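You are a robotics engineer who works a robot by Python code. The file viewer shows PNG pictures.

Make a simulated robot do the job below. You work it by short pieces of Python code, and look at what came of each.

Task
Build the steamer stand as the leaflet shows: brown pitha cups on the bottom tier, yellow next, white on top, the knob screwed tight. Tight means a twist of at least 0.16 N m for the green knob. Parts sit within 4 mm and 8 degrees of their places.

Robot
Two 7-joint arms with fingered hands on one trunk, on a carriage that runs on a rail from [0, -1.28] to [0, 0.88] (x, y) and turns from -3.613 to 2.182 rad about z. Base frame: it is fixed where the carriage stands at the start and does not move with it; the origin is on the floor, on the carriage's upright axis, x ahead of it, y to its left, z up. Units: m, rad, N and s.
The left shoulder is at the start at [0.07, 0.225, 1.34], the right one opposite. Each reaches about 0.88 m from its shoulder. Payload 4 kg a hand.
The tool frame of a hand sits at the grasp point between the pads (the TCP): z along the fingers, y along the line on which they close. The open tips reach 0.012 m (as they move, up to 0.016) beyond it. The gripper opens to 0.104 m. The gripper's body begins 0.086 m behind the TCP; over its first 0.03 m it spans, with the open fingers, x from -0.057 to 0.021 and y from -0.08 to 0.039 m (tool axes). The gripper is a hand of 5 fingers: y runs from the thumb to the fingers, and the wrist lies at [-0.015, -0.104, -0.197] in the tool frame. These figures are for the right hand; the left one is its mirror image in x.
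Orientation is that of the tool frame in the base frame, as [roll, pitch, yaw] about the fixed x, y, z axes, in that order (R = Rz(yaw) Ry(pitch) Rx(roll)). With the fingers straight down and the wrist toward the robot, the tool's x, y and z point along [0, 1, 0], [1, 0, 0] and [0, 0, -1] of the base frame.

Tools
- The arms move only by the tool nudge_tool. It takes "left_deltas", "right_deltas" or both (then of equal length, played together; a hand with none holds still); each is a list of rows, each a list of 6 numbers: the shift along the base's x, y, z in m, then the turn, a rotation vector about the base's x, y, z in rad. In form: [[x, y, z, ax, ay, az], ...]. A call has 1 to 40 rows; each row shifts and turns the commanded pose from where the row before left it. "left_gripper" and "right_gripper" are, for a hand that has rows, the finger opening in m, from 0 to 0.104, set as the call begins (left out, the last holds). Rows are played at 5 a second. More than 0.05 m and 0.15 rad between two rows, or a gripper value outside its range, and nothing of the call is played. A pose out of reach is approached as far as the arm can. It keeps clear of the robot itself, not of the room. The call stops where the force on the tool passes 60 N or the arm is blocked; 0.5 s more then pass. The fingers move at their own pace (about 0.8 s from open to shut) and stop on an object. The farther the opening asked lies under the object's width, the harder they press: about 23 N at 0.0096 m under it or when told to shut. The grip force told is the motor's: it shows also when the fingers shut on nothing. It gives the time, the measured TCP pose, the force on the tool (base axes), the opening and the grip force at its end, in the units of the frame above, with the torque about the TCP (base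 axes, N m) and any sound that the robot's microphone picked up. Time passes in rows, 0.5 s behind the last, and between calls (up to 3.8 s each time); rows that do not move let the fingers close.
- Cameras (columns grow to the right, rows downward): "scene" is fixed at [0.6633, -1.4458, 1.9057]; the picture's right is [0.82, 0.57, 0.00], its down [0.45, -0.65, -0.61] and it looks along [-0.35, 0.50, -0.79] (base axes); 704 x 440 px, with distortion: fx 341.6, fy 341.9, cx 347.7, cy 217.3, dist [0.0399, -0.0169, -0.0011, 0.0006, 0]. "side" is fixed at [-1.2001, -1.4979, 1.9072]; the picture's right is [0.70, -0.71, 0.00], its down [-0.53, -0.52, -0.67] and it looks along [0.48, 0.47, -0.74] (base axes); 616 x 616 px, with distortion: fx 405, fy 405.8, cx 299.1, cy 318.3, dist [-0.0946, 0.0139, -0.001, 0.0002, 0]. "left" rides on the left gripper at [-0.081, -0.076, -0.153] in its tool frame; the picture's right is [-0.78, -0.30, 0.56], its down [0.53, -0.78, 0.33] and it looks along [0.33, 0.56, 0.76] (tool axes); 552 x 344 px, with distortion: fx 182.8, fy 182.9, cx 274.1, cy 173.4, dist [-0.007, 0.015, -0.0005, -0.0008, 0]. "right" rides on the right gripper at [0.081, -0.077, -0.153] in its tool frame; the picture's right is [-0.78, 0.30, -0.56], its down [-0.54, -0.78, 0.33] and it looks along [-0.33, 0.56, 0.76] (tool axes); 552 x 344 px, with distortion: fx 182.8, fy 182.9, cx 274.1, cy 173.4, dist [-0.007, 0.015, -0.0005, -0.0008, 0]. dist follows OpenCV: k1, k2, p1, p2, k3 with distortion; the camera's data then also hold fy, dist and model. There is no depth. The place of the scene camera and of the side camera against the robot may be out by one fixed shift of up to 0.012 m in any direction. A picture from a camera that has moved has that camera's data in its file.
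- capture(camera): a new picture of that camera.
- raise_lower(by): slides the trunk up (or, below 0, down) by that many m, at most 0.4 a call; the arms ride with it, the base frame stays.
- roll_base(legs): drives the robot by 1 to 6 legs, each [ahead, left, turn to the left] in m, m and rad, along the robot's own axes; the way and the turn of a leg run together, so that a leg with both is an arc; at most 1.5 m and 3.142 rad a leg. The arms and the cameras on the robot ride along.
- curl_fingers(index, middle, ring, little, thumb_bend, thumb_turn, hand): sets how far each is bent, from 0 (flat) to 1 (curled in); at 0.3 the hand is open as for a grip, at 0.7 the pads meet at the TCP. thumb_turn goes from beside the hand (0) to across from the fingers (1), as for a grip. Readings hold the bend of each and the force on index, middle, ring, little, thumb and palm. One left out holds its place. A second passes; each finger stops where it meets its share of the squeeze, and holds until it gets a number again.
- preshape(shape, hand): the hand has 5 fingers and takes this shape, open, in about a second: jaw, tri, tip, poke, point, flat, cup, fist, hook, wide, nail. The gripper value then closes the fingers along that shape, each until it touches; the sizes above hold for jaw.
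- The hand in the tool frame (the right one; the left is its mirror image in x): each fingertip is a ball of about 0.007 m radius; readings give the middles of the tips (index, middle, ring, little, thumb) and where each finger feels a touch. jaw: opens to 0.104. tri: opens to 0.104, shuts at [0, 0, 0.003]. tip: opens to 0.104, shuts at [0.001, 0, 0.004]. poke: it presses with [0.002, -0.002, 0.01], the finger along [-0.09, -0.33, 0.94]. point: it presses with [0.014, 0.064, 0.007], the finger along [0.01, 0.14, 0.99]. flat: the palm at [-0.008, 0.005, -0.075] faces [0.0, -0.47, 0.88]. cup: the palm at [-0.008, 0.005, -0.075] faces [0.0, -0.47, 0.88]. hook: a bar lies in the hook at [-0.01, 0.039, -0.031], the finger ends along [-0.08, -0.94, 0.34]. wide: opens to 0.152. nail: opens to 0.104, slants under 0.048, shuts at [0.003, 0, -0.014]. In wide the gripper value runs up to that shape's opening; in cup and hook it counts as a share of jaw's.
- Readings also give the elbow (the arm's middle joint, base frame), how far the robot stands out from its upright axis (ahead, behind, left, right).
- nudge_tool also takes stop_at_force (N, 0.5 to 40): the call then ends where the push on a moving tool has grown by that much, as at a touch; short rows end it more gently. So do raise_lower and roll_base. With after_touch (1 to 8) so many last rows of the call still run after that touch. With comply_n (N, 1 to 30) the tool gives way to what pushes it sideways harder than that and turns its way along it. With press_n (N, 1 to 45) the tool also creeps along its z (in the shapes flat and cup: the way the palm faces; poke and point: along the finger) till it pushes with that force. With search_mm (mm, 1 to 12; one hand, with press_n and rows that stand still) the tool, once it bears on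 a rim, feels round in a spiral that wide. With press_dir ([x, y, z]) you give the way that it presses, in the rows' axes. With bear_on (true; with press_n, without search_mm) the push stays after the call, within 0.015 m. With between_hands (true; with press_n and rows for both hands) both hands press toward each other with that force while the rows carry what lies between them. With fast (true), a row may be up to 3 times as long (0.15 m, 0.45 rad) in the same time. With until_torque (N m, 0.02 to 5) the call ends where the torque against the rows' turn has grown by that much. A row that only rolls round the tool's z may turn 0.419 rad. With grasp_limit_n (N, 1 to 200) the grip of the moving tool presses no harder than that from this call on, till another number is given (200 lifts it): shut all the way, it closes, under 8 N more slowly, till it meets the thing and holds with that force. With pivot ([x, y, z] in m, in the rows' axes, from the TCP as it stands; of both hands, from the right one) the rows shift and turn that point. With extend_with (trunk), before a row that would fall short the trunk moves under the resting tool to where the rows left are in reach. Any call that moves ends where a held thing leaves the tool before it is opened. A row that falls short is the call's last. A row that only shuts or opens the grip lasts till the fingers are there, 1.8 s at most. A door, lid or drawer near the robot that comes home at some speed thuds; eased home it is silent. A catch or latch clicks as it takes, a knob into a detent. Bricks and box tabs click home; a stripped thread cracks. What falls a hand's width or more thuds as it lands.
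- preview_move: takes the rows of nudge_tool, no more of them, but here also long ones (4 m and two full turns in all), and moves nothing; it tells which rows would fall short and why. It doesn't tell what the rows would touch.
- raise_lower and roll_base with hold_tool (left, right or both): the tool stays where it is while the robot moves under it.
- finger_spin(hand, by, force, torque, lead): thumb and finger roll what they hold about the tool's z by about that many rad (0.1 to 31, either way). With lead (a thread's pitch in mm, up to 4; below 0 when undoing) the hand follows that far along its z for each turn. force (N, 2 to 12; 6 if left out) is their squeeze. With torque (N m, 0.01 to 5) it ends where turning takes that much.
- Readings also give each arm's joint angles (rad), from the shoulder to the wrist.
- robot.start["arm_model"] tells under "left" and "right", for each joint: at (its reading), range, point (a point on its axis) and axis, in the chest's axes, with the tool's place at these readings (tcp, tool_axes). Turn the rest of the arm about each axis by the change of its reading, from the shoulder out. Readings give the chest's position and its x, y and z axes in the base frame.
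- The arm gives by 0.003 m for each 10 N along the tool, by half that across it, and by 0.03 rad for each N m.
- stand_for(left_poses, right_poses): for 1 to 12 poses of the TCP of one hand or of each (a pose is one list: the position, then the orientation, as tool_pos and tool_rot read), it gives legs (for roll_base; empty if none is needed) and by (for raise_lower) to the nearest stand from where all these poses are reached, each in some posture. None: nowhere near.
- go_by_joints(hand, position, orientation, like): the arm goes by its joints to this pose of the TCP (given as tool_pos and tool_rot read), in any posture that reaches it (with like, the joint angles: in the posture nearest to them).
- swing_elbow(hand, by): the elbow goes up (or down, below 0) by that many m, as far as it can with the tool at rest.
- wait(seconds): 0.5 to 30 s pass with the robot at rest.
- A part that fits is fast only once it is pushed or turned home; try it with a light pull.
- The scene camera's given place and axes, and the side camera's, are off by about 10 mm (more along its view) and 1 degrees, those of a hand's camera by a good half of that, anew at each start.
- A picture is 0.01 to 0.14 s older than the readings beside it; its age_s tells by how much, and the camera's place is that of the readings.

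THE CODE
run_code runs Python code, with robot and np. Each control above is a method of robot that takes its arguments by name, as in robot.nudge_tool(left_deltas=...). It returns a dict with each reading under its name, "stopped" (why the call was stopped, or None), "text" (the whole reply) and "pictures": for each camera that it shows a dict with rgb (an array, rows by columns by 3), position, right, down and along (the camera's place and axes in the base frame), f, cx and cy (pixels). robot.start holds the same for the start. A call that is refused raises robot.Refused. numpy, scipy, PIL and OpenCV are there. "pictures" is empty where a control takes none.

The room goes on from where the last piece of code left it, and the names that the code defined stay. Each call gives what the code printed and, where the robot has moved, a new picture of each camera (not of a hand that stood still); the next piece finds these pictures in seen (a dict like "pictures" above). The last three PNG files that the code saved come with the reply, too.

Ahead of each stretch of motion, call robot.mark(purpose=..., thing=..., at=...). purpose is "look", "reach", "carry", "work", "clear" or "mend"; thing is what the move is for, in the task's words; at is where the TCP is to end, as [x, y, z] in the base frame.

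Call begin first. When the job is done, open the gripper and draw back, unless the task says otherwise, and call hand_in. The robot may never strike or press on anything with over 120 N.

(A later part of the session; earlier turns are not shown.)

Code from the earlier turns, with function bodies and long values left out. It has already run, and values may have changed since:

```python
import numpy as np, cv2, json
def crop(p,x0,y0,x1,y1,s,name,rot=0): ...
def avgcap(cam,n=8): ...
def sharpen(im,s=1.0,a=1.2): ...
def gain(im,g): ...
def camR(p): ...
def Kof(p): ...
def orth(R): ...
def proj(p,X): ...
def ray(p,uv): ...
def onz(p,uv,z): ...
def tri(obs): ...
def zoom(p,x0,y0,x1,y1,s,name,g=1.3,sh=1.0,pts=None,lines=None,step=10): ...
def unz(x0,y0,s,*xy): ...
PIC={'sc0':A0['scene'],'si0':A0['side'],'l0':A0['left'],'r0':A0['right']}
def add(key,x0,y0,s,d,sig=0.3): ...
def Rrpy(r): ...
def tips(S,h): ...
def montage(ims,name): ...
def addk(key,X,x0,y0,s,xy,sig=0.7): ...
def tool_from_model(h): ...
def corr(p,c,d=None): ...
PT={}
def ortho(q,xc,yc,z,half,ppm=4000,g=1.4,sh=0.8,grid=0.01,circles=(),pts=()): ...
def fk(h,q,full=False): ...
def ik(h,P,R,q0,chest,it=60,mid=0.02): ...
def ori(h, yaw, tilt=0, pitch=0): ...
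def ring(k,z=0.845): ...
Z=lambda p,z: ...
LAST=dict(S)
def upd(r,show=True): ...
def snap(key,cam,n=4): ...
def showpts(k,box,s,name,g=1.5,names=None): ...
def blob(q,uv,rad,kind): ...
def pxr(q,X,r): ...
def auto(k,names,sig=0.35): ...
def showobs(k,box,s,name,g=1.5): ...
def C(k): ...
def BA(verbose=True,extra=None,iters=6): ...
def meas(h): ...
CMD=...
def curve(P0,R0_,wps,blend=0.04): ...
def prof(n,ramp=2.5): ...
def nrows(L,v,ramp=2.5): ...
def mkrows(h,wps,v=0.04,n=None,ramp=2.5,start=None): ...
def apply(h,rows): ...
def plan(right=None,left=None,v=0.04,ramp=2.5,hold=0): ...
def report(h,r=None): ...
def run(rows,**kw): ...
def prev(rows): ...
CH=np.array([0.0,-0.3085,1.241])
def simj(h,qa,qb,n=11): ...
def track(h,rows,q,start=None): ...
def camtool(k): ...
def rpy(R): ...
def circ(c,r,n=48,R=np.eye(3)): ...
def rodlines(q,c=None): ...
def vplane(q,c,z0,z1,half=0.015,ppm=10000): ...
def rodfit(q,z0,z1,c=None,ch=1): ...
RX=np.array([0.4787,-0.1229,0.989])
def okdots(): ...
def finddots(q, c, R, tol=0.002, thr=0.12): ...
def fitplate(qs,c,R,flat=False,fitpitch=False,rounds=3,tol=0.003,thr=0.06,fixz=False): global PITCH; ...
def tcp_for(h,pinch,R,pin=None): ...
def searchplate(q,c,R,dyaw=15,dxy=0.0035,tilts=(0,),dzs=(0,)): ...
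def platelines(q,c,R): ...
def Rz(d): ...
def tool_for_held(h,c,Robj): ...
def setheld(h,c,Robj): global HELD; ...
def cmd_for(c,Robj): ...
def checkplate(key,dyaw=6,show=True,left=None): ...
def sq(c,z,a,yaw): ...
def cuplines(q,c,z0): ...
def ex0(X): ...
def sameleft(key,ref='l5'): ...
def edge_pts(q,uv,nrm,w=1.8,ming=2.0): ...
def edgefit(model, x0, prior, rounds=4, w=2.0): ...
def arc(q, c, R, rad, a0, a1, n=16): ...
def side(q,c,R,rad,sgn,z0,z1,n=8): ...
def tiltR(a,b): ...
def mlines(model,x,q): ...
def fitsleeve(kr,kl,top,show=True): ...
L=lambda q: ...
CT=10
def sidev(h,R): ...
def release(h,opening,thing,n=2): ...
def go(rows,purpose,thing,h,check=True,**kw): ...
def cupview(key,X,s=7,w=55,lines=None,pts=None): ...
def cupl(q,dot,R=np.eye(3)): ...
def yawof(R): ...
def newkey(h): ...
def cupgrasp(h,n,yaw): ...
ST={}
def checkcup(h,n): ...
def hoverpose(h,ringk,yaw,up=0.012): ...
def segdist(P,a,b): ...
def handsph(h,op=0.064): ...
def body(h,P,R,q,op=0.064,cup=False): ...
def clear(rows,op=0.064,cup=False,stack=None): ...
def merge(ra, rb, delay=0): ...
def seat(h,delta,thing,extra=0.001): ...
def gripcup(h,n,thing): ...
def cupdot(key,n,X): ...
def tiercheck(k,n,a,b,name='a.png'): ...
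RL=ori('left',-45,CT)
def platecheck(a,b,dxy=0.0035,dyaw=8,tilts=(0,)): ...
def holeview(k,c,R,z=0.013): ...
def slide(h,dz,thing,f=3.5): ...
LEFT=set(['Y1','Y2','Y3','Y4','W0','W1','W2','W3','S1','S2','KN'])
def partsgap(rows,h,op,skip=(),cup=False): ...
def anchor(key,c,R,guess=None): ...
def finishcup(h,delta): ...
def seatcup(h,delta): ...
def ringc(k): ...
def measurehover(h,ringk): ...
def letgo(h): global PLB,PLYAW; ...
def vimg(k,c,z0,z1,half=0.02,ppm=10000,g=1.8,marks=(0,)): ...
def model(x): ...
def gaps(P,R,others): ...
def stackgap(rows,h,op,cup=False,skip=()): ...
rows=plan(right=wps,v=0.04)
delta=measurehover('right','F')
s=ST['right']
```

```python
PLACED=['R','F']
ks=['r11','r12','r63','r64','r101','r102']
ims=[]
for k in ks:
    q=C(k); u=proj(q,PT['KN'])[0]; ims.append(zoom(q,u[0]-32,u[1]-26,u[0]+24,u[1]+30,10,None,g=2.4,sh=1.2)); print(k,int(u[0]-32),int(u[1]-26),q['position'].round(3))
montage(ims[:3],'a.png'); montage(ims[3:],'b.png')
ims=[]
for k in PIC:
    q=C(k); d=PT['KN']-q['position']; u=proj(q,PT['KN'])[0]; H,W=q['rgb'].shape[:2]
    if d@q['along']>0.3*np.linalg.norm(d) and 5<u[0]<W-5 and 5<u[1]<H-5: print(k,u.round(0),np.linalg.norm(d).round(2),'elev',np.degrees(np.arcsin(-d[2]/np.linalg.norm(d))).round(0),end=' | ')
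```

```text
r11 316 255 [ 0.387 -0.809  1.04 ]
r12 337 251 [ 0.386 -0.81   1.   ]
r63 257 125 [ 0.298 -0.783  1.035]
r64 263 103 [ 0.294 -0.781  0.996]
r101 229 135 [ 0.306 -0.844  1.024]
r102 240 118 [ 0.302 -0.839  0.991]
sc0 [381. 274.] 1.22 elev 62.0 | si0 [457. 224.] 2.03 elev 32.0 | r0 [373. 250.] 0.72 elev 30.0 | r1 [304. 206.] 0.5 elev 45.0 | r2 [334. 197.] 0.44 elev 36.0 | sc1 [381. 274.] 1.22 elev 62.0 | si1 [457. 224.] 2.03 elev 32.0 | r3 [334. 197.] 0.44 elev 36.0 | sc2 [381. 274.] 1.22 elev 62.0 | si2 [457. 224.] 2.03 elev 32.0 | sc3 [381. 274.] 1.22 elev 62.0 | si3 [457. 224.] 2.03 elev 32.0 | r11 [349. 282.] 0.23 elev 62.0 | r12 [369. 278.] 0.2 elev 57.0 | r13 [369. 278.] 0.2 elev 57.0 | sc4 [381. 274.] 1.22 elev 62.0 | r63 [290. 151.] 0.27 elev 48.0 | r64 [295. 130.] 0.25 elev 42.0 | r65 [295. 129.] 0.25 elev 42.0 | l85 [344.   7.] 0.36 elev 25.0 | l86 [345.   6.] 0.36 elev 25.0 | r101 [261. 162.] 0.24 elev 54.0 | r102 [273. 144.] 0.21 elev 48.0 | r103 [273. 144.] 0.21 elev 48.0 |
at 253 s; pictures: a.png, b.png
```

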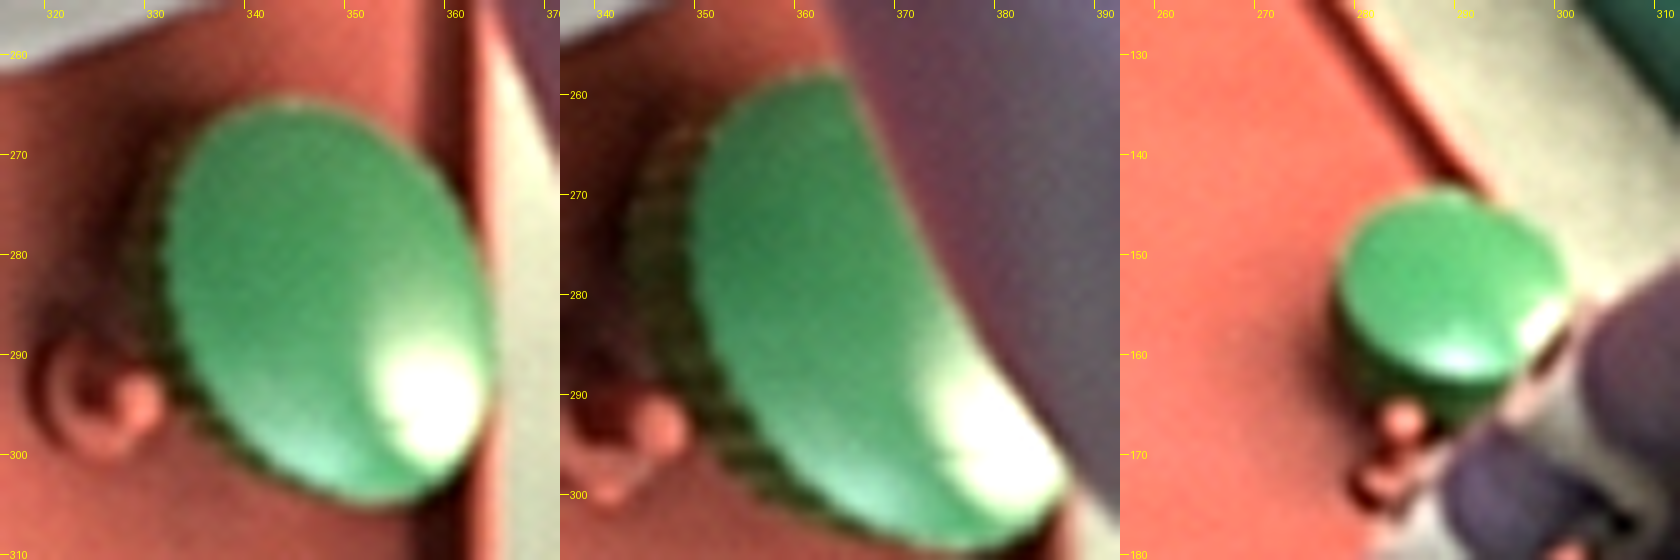

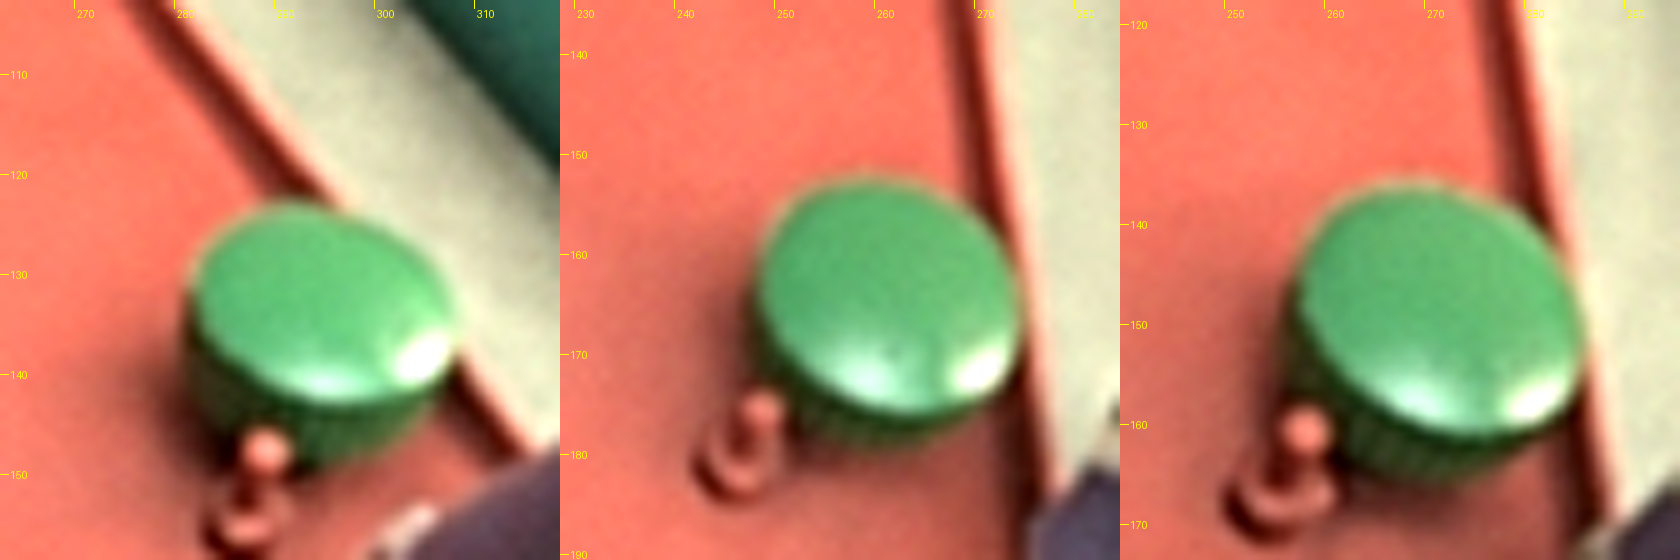

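```python
def kmodel(x):
    c=x[:3]; r=x[3]; hs=x[4]; I=np.eye(3); L=[]
    for k in ['r11','r63','r64','r101','r102']:
        q=QS[k]
        L.append(arc(q,c,I,r,-75,75,14)); L.append(arc(q,c,I,r,80,125,5)); L.append(arc(q,c,I,r,-125,-80,5))
    L.append(arc(QS['r12'],c,I,r,-75,75,14))
    for k in ['r64','r101','r102']: L.append(arc(QS[k],c-[0,0,hs],I,r,15,60,7))
    return L
QS={k:C(k) for k in ks}
x0=np.r_[0.4285,-0.910,0.829,0.0175,0.012]
x,e,n=edgefit(kmodel,x0,np.array([0.005,0.005,0.005,0.003,0.005]),rounds=6,w=2.5); print(x.round(4),e,n)
ims=[]
for k in ks:
    q=QS[k]; u=proj(q,PT['KN'])[0]; ims.append(zoom(q,u[0]-32,u[1]-26,u[0]+24,u[1]+30,10,None,g=2.4,sh=1.2,lines=[proj(q,circ(x[:3],x[3])),proj(q,circ(x[:3]-[0,0,x[4]],x[3]))]))
montage(ims[:3],'a.png'); montage(ims[3:],'b.png')
peg=[('r11',316,255,(138,403)),('r12',337,251,(660-560,425)),('r63',257,125,(1403-1120,418)),('r64',263,103,(265,452)),('r101',229,135,(762-560,412)),('r102',240,118,(1305-1120,430))]
print(tri([(QS[k],np.array(unz(a,b,10,xy)[0])) for k,a,b,xy in peg]))
ims=[]
for k,w,s in [('r2',16,16),('r0',10,26),('l86',22,12),('si3',9,28)]:
    q=C(k); u=proj(q,PT['KN'])[0]; ims.append(zoom(q,u[0]-w,u[1]-w*0.7,u[0]+w,u[1]+w*1.3,s,None,g=2.2,sh=1.2))
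montage(ims,'c.png')
```

```text
[ 0.4279 -0.9112  0.8261  0.0175  0.0118] 0.28995920879943593 [14, 1, 5, 14, 5, 5, 14, 5, 5, 14, 3, 5, 11, 4, 5, 14, 6, 7, 7]
(array([ 0.41204773, -0.89410502,  0.82078949]), [[-0.6, -0.7], [-1.3, -0.2], [-0.0, 0.5], [0.7, -0.6], [-0.1, 0.3], [1.0, -0.5]])
at 253 s; pictures: a.png, b.png
```

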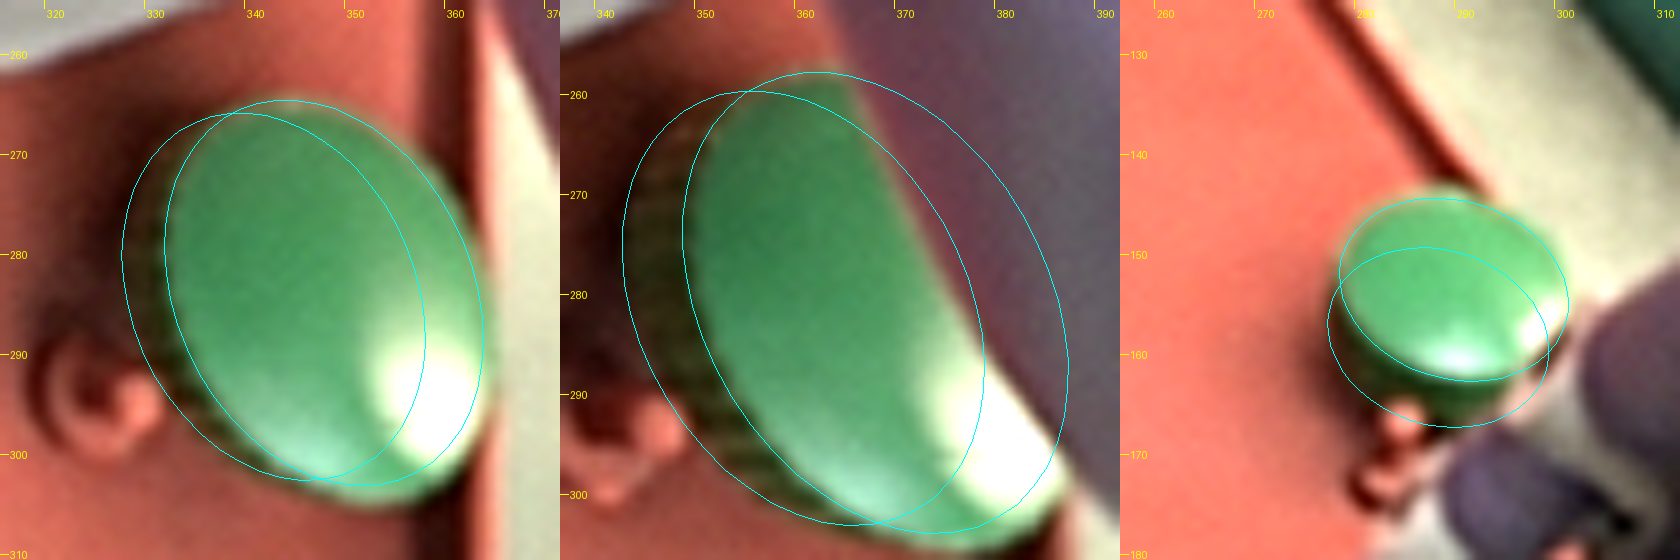

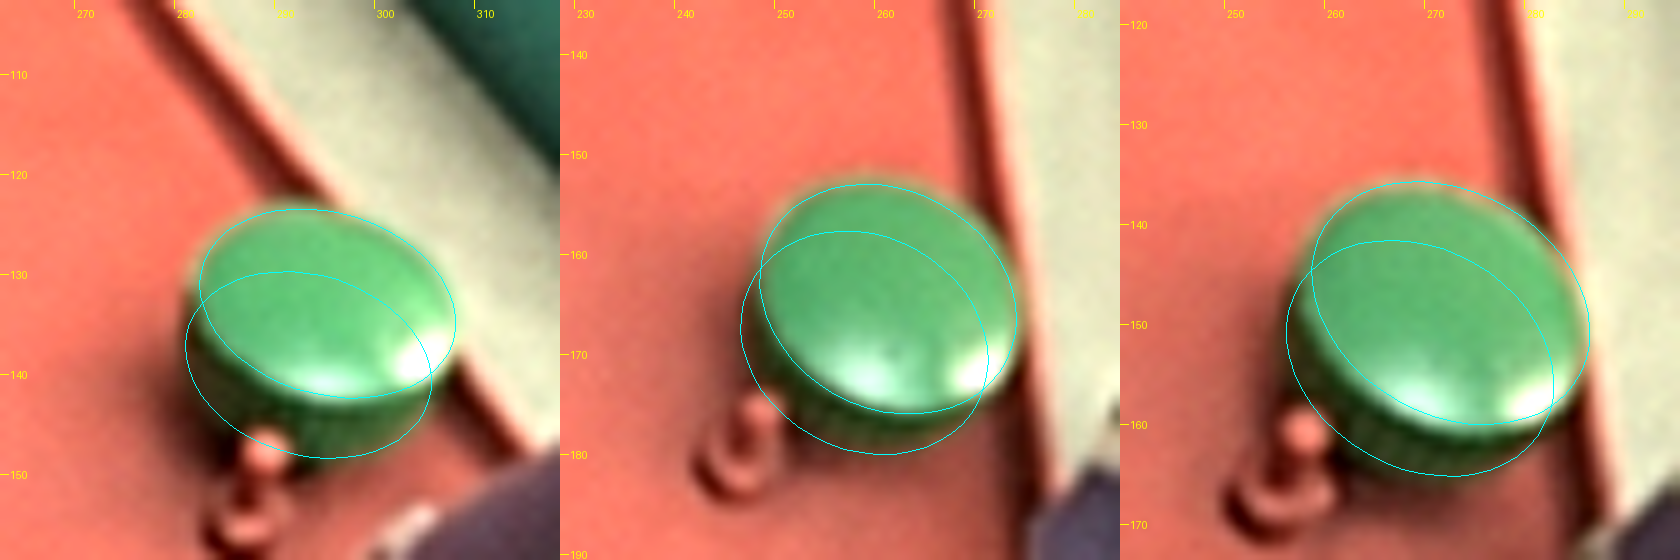

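```python
KNC=np.array([0.4278,-0.9113,0.8265]); PEG=np.array([0.412,-0.8941,0.821])
ims=[]
for k,w,s in [('r2',16,14),('r0',10,22),('l86',22,10),('si3',9,24)]:
    q=C(k); u=proj(q,PT['KN'])[0]; ims.append(zoom(q,u[0]-w,u[1]-w*0.7,u[0]+w,u[1]+w*1.3,s,None,g=2.2,sh=1.2))
montage(ims,'a.png')
zoom(C('r113'),270,10,440,170,7,'b.png',g=1.9,sh=1.2)
```

```text
at 253 s; pictures: a.png, b.png
```

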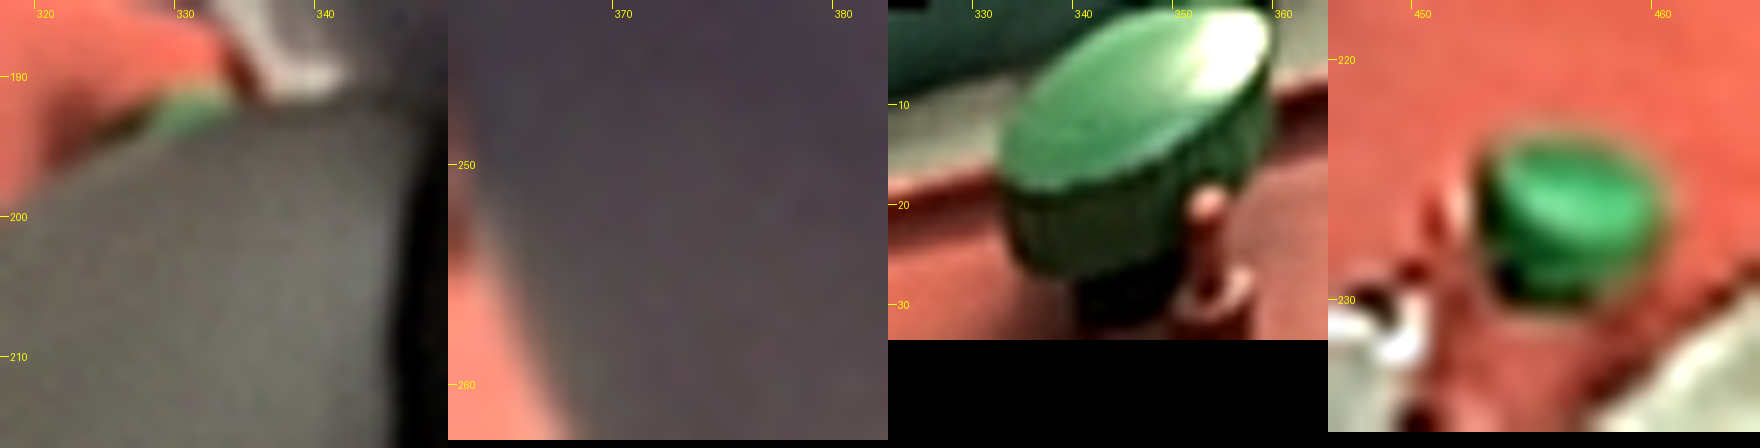

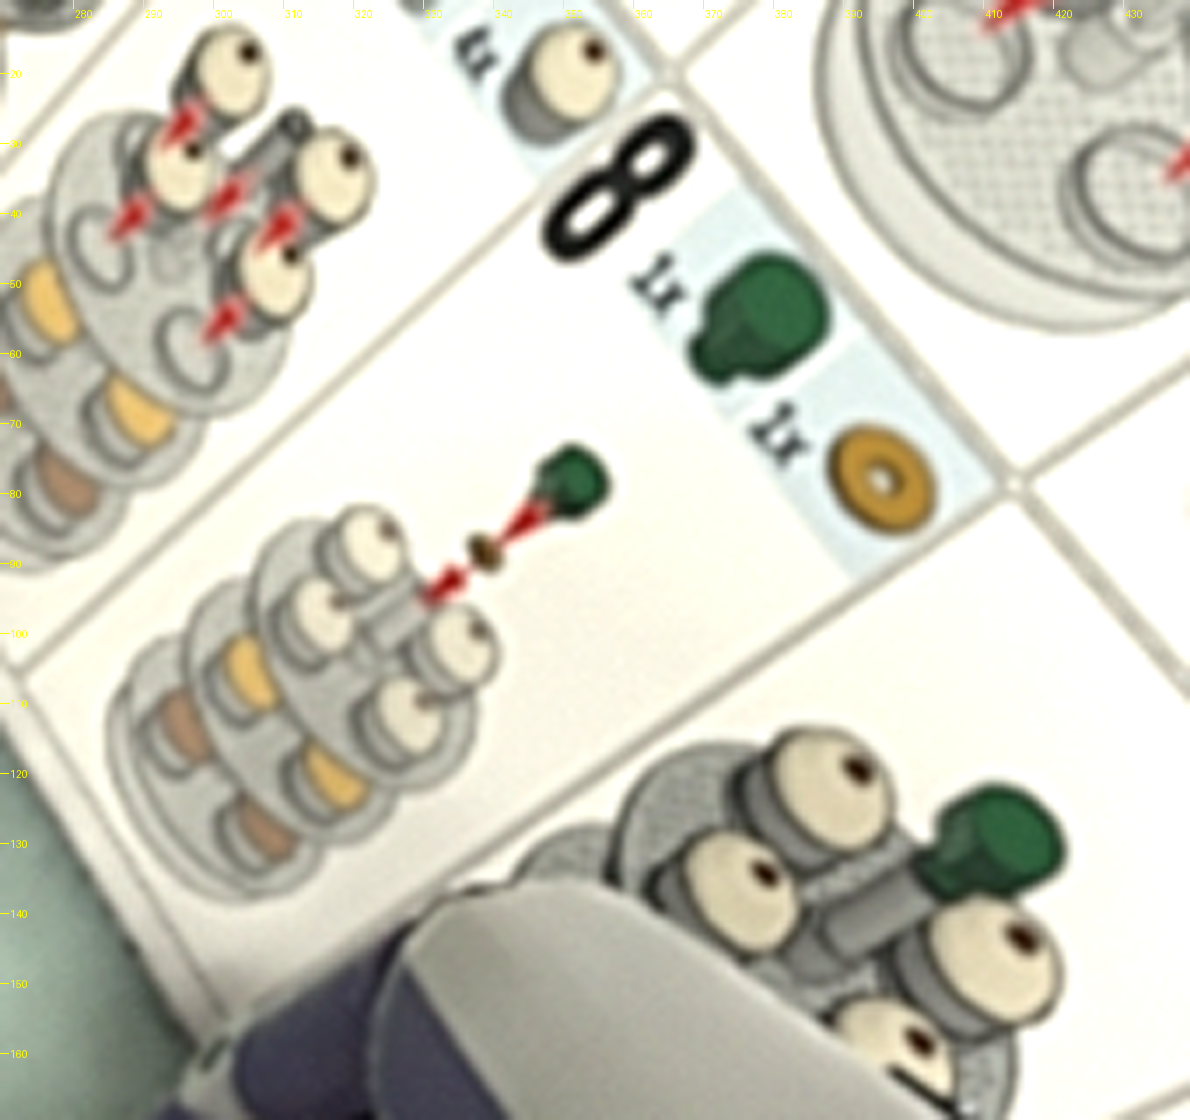

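```python
PT['KN']=KNC+[0,0,0.005]
q0=np.array([0.367, 1.461, -0.972, 1.56, 2.271, -0.607, -1.056])
for yw in (0,10,20,30,40):
    R=ori('right',yw,0); P=tcp_for('right',KNC-[0,0,0.006],R); q,e,er,m,el=ik('right',P,R,q0,CH,it=40)
    A=handsph('right',0.052); W=P+A[:,:3]@R.T
    dp=(np.hypot(np.maximum(np.hypot(*(W[:,:2]-PEG[:2]).T)-0.003,0),np.maximum(W[:,2]-0.823,0))-A[:,3]).min()
    dt=(np.hypot(np.maximum(W[:,1]+0.985,0),np.maximum(W[:,2]-0.845,0))-A[:,3]).min()
    R2=ori('right',yw,0); q2,e2,er2,m2,el2=ik('right',tcp_for('right',Z(RX,1.0),R2),R2,np.array(LAST['right_joint angles']),CH,it=40)
    print(yw,q.round(1),round(e,3),round(m,2),el.round(2),'peg',dp.round(3),'teal',dt.round(3),'| at rod',q2.round(1),round(m2,2))
RK=ori('right',20,0); PK=tcp_for('right',KNC-[0,0,0.006],RK)
P0,R0c=CMD['right']
rr=plan(right=[(P0+[0.004,-0.004,0.05],R0c,0.025),(np.array([0.53,-0.35,1.0]),ori('right',50,8),0.1),(PK+[0.005,0.04,0.11],RK,0.06),(PK+[0,0,0.04],RK)],v=0.042)
Pg,Rg=cupgrasp('left','W1',-45)
rl=plan(left=[(np.array([0.385,-0.06,1.0]),RL,0.08),(np.array([0.39,-0.30,0.99]),RL,0.1),(Pg+[-0.003,0.02,0.08],Rg,0.05),(Pg,Rg)],v=0.04)
rows=merge(rr,rl,delay=6); clear(rows); stackgap(rows,'right',0.064); stackgap(rows,'left',0.064); partsgap(rows,'right',0.064); partsgap(rows,'left',0.064,skip=['W1'])
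print(robot.preview_move(**rows)['text'][:100])
```

```text
0 [ 0.2  1.6 -1.   1.5  2.  -0.2 -0.5] 0.0 0.84 [ 0.09 -0.87  1.23] peg 0.013 teal 0.026 | at rod [ 1.4 -0.2 -1.6  1.5  0.8 -1.7  1.7] 0.23
10 [ 0.2  1.5 -0.9  1.4  2.4 -0.4 -1. ] 0.0 0.48 [ 0.09 -0.87  1.22] peg 0.017 teal 0.029 | at rod [ 1.4 -0.1 -1.5  1.6  0.8 -1.6  1.5] 0.29
20 [ 0.1  1.5 -0.8  1.3  2.5 -0.5 -1.2] 0.0 0.41 [ 0.09 -0.87  1.21] peg 0.021 teal 0.032 | at rod [ 1.4 -0.1 -1.5  1.6  0.8 -1.5  1.3] 0.34
30 [ 0.1  1.4 -0.6  1.2  2.4 -0.7 -1.4] 0.0 0.46 [ 0.09 -0.87  1.19] peg 0.025 teal 0.037 | at rod [ 1.4 -0.  -1.5  1.7  0.8 -1.4  1.1] 0.38
40 [ 0.2  1.4 -0.6  1.1  2.3 -0.9 -1.5] 0.0 0.56 [ 0.1  -0.86  1.16] peg 0.028 teal 0.039 | at rod [ 1.3  0.  -1.4  1.7  0.8 -1.3  0.9] 0.42
  right rod gap 0.048 row 0 part 5 | end gap 0.724 | min joint margin 0.41 end q [ 0.6  1.6 -1.2  1.4  2.5 -0.5 -1.2] elbow [ 0.08 -0.87  1.24]
  left rod gap 0.045 row 10 part 1 | end gap 0.078 | min joint margin 0.14 end q [ 0.9 -0.1 -1.6  1.4  0.6 -0.9  0.9] elbow [ 0.34 -0.12  1.04]
  arm-arm gap 0.125 row 1 of 27
  stack gap {'plate': (0.002, 0), 'sleeve': (0.044, 0), 'tip': (0.051, 0), 'R': (0.015, 0), 'F': (0.004, 0), 'maxx': 0.605} rows 27
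  stack gap {'plate': (0.055, 13), 'sleeve': (0.047, 11), 'tip': (0.046, 11), 'R': (0.034, 12), 'F': (0.088, 11), 'maxx': 0.514} rows 27
  parts gap {'KN': 0.027}
  parts gap {'W2': 0.026}
every row is in reach
left fingertips at the last pose, as now bent (base frame): [[0.447, -0.575, 0
at 253 s; pictures: scene, side
```

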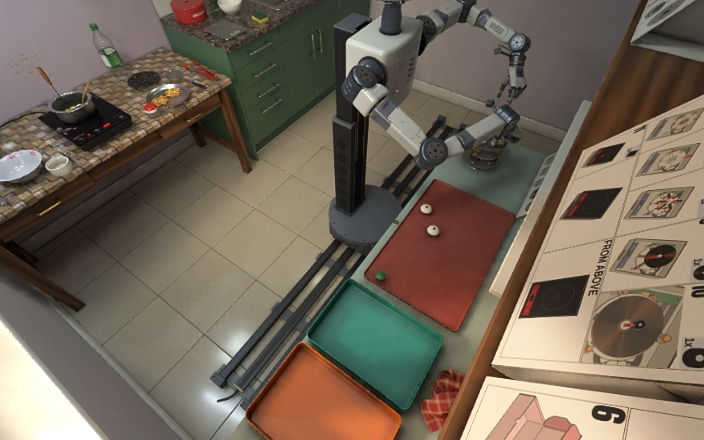

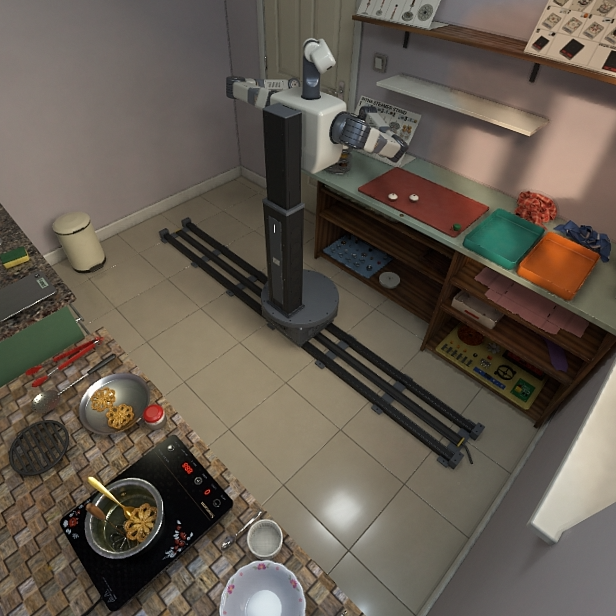

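```python
rr=plan(right=[(P0+[0,0,0.05],R0c,0.022),(np.array([0.53,-0.35,1.0]),ori('right',50,8),0.1),(PK+[0.005,0.04,0.11],RK,0.06),(PK+[0,0,0.04],RK)],v=0.042)
rows=merge(rr,rl,delay=6); stackgap(rows,'right',0.064)
r=go(rows,'reach','white cup','left',left_gripper=0.064)
gripcup('left','W1','white cup'); LEFT.discard('W1')
Ph,Rh=hoverpose('left','N',42); P0,R0c=CMD['left']
wps=[(P0+[-0.005,0.01,0.12],R0c,0.06),(np.array([0.385,-0.28,1.0]),ori('left',5,CT),0.08),(Ph+[-0.015,-0.01,0.04],Rh,0.03),(Ph,Rh)]
rows=plan(left=wps,v=0.04); stackgap(rows,'left',0.045,cup=True); clear(rows,0.045,True); partsgap(rows,'left',0.045,cup=True); print(robot.preview_move(**rows)['text'][:100])
k=newkey('right'); snap(k,'right'); q=C(k); u=proj(q,KNC)[0]; print(k)
zoom(q,u[0]-35,u[1]-45,u[0]+40,u[1]+40,10,'a.png',g=2.0,lines=[proj(q,circ(KNC,0.018)),proj(q,circ(KNC-[0,0,0.012],0.018))])
```

```text
stack gap {'plate': (0.002, 0), 'sleeve': (0.044, 1), 'tip': (0.05, 0), 'R': (0.015, 0), 'F': (0.004, 0), 'maxx': 0.602} rows 27
t 258.4 stopped None
  right pos [ 0.4308 -0.9118  0.8623] err mm [ 3.3 -0.9 -0.7] mrad [ 4. -1.  2.] F [-0.1, 0.0, 0.3] T [0.0, -0.04, 0.0] open 0.0621 grip 0.0
  left pos [ 0.4188 -0.5482  0.8229] err mm [-0.7 -0.9  1.3] mrad [ 0. -6.  3.] F [-0.1, 0.3, 1.0] T [0.06, -0.04, 0.0] open 0.0665 grip 0.1
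["left joints allow a turn about the tool's z of: [1.571, -0.698]", "right joints allow a turn about the tool's z of: [0.175, -2.094]"]
l122 cup vs expected mm [0.3 0.5 0. ] in tool [ 0.0015 -0.0001  0.0049] [0.0, 0.0, 0.0, 0.1, 0.0, 0.0]
t 259.9 stopped None
  left pos [ 0.4191 -0.5478  0.8228] err mm [-0.4 -0.5  1.2] mrad [ 1. -9.  3.] F [0.7, -0.2, -0.1] T [-0.02, 0.0, 0.02] open 0.0372 grip 9.8
["left joints allow a turn about the tool's z of: [1.571, -0.698]"]
l123 cup vs expected mm [0.7 1.  0. ] in tool [ 0.0017 -0.0001  0.0047] [11.6, 0.0, 0.0, 0.1, 11.3, 0.0]
  stack gap {'plate': (0.013, 17), 'sleeve': (0.017, 17), 'tip': (0.024, 17), 'R': (0.022, 16), 'F': (0.054, 17), 'maxx': 0.484} rows 18
  left rod gap 0.02 row 17 part 24 | end gap 0.02 | min joint margin 0.01 end q [ 1.   0.9 -1.3  2.4  0.5 -1.9  2.1] elbow [0.26 0.17 1.12]
  arm-arm gap 0.285 row 0 of 18
  parts gap {}
every row is in reach
left fingertips at the last pose, as now bent (base frame): [[0.449, -0.093, 0
r124
at 260 s; pictures: scene, right, left, side, a.png
```

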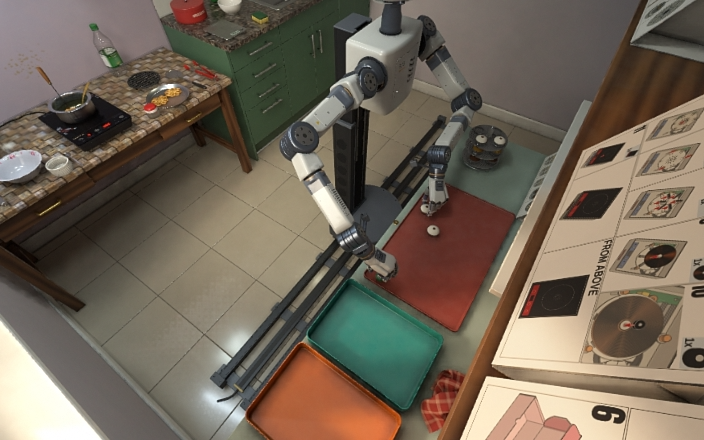

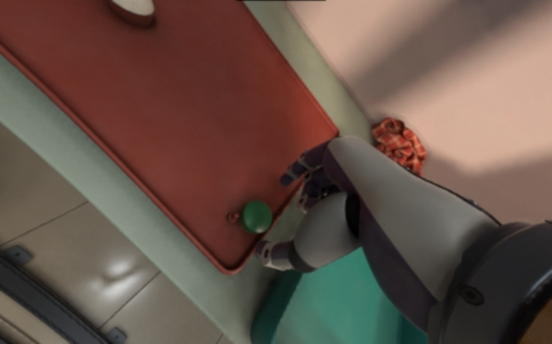

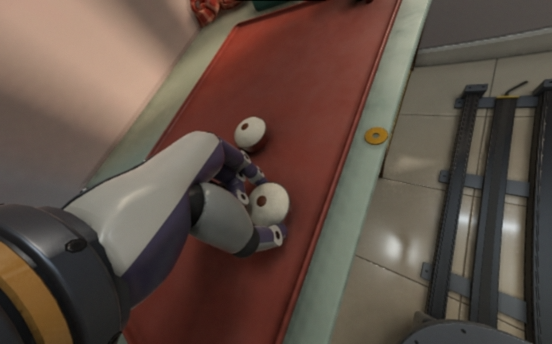

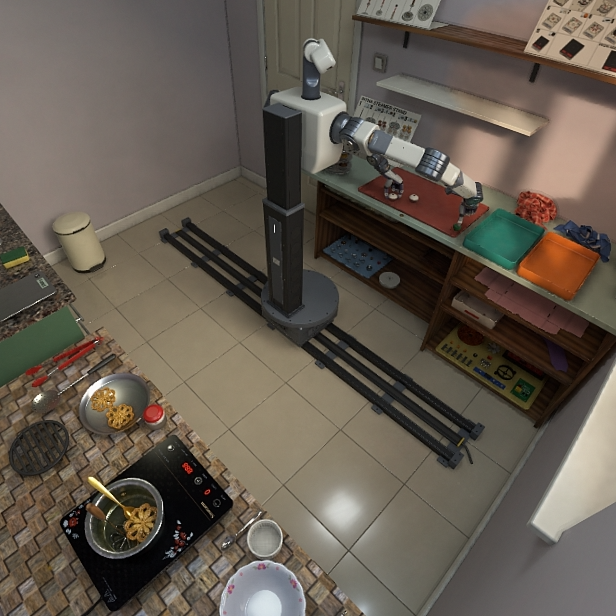

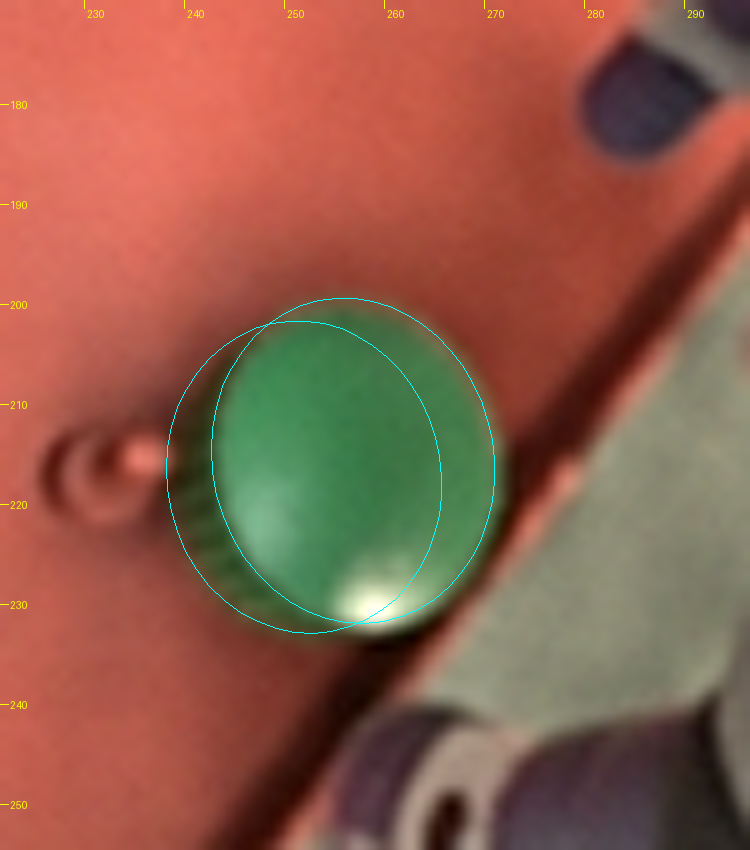

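```python
r=go(rows,'carry','white cup','left'); print(LAST['left_joint angles'])
delta=measurehover('left','N')
```

```text
t 264.4 stopped None
  left pos [ 0.4317 -0.1098  0.9593] err mm [ 3.3 -1.   1.2] mrad [11.  2. -2.] F [-0.3, -0.6, -1.3] T [0.04, -0.02, -0.02] open 0.0377 grip 8.9
["left joints allow a turn about the tool's z of: [1.571, -0.698]"]
[1.306, 0.913, -1.644, 2.417, 0.646, -1.801, 2.253]
score 0.068
plate [ 0.48   -0.1218  0.9246] rotvec deg [  1.97   1.86 -17.24] n [111] rms 0.1 pitch 7.421
l125 moved in hand [-0.1 -0.1  0. ] delta [ -1.    2.6 -14.4] [8.3, 0.0, 0.0, 0.0, 8.3, 0.0]
at 264 s; pictures: scene, left, side, a.png
```

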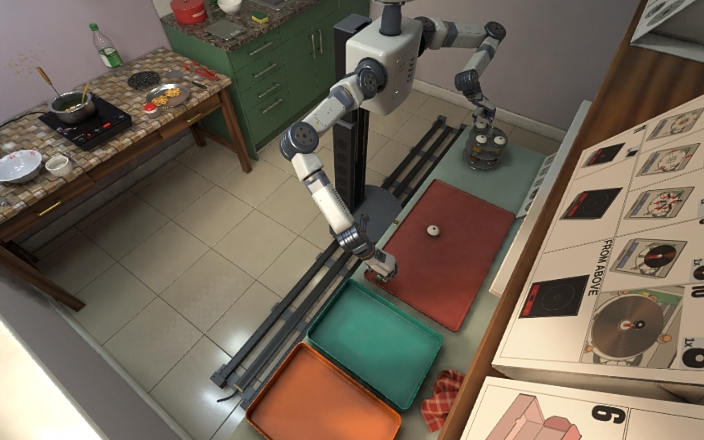

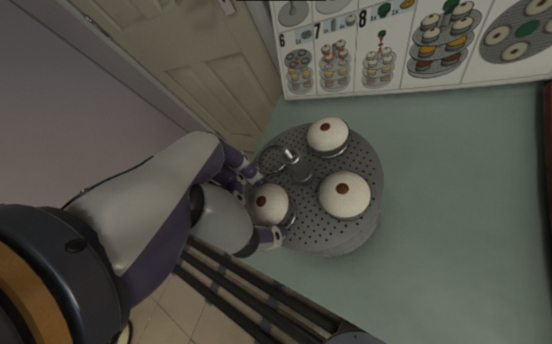

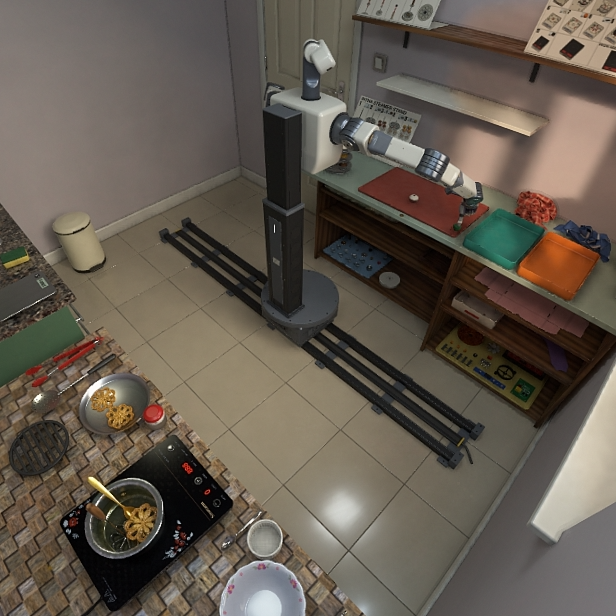

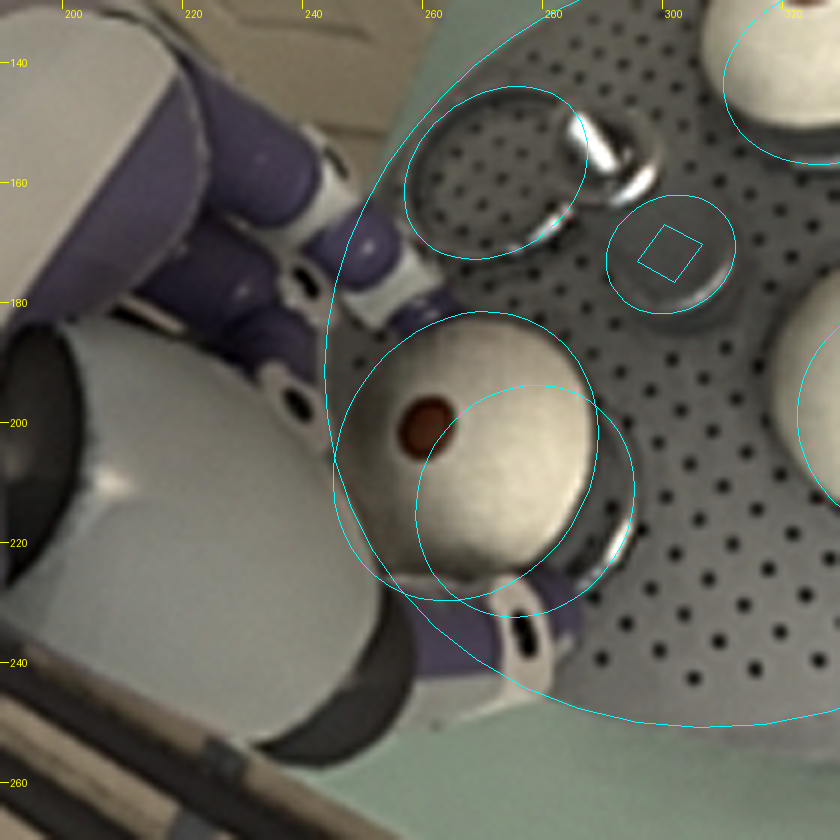

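```python
finishcup('left',delta); s=ST['left']; tiercheck(s['k'],'W1',s['a2'],s['b2'])
```

```text
t 266.1 stopped None
  left pos [ 0.4289 -0.1063  0.9456] err mm [ 1.5 -0.1  2.1] mrad [11.  2. -2.] F [0.6, 0.3, -0.5] T [-0.01, -0.02, 0.01] open 0.0365 grip 7.0
["left joints allow a turn about the tool's z of: [1.571, -0.698]"]
score 0.067
plate [ 0.4791 -0.1215  0.9244] rotvec deg [  0.78   0.87 -17.35] n [110] rms 0.11 pitch 7.421
l126 foot - ring mm [ 1.  -0.6  1.9]
Traceback (most recent call last):
  File "code124", line 1, in <module>
    finishcup('left',delta); s=ST['left']; tiercheck(s['k'],'W1',s['a2'],s['b2'])
    ~~~~~~~~~^^^^^^^^^^^^^^
  File "code79", line 5, in finishcup
    assert np.abs(e[:2]).max()<0.0017 and e[2]<0.0016, 'check the seat'
           ^^^^^^^^^^^^^^^^^^^^^^^^^^^^^^^^^^^^^^^^^^
AssertionError: check the seat
at 266 s; pictures: scene, left, side
```

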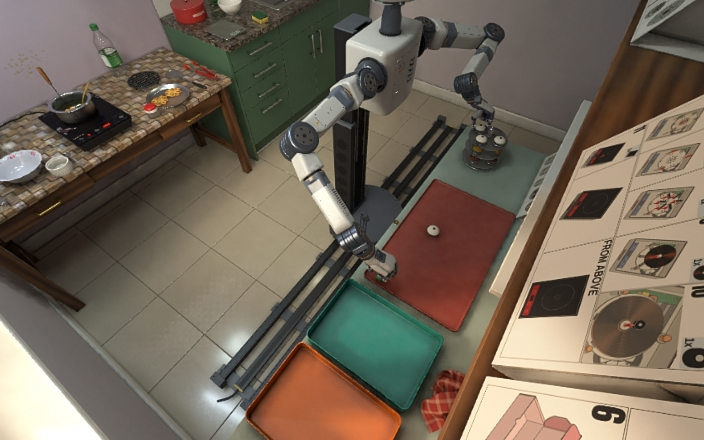

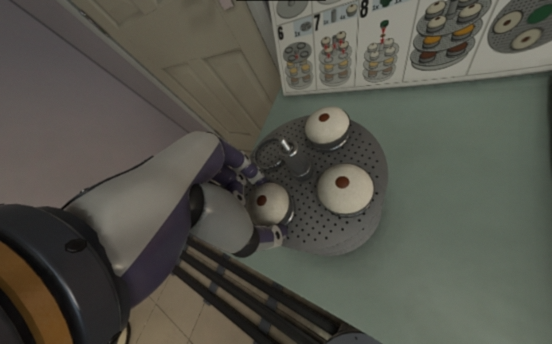

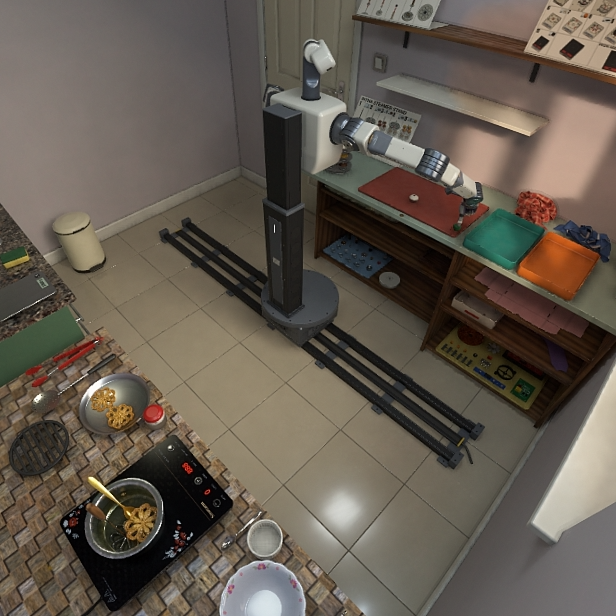

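```python
letgo('left'); s=ST['left']; tiercheck(s['k'],'W1',s['a2'],s['b2'])
PLACED=['R','F','N']; P0,R0c=CMD['left']
for yw in (-45,-55,-65):
    Pg,Rg=cupgrasp('left','W2',yw); Pg=Pg-[0,0,0.0015]
    wps=[(P0+[0,0,0.05],R0c,0.022),(np.array([0.39,-0.25,1.0]),ori('left',-5,CT),0.08),(Pg+[-0.02,0.03,0.09],Rg,0.05),(Pg,Rg)]
    rows=plan(left=wps,v=0.04); print(yw); stackgap(rows,'left',0.064); clear(rows); print(robot.preview_move(**rows)['text'][:160])
```

```text
t 267.6 stopped None
  left pos [ 0.4288 -0.1062  0.9458] err mm [1.4 0.  2.3] mrad [11.  2. -2.] F [-0.6, 0.0, 0.0] T [0.01, 0.03, -0.03] open 0.0634 grip 0.0
["left joints allow a turn about the tool's z of: [1.571, -0.698]"]
score 0.069
plate [ 0.4791 -0.1215  0.9242] rotvec deg [  0.02   0.15 -17.73] n [110] rms 0.1 pitch 7.421
l127 after release: dot - ring mm [ 0.8  0.5 -0. ] [0.0, 0.1, 0.1, 0.0, 0.1, 0.0]
F [-0.5 -0. ]
  (dot by brightness)
L None
N [0.9 0.5]
R [0.1 1. ]
-45
  stack gap {'plate': (0.005, 0), 'sleeve': (0.014, 3), 'tip': (0.015, 3), 'R': (0.026, 4), 'F': (0.055, 3), 'N': (0.006, 1), 'maxx': 0.555} rows 22
  left rod gap 0.012 row 3 part 0 | end gap 0.142 | min joint margin 0.01 end q [ 1.1 -0.4 -1.8  0.8  1.  -0.6  0.7] elbow [ 0.35 -0.23  1.11]
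  arm-arm gap 0.216 row 21 of 22
left hand would fall short: row 21, 22 (row 21: the arm would meet the robot's body; short by 0.012 m and 0.0 rad; the last pose is in reach with the trunk move
-55
  stack gap {'plate': (0.005, 0), 'sleeve': (0.014, 3), 'tip': (0.015, 3), 'R': (0.026, 4), 'F': (0.055, 3), 'N': (0.006, 1), 'maxx': 0.56} rows 22
  left rod gap 0.012 row 3 part 0 | end gap 0.142 | min joint margin 0.01 end q [ 1.1 -0.4 -1.8  0.7  1.3 -0.6  0.3] elbow [ 0.35 -0.23  1.11]
  arm-arm gap 0.211 row 21 of 22
left hand would fall short: row 21, 22 (row 21: the arm would meet the robot's body; short by 0.014 m and 0.0 rad; the last pose is in reach with the trunk move
-65
  stack gap {'plate': (0.005, 0), 'sleeve': (0.014, 3), 'tip': (0.015, 3), 'R': (0.026, 4), 'F': (0.055, 3), 'N': (0.006, 1), 'maxx': 0.563} rows 22
  left rod gap 0.012 row 3 part 0 | end gap 0.141 | min joint margin 0.01 end q [ 1.1 -0.4 -1.7  0.6  1.5 -0.7 -0.1] elbow [ 0.34 -0.23  1.1 ]
  arm-arm gap 0.204 row 21 of 22
left hand would fall short: row 21, 22 (row 21: the arm would meet the robot's body; short by 0.023 m and 0.0 rad; the last pose is in reach with the trunk move
at 268 s; pictures: scene, left, side, b.png, a.png
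```

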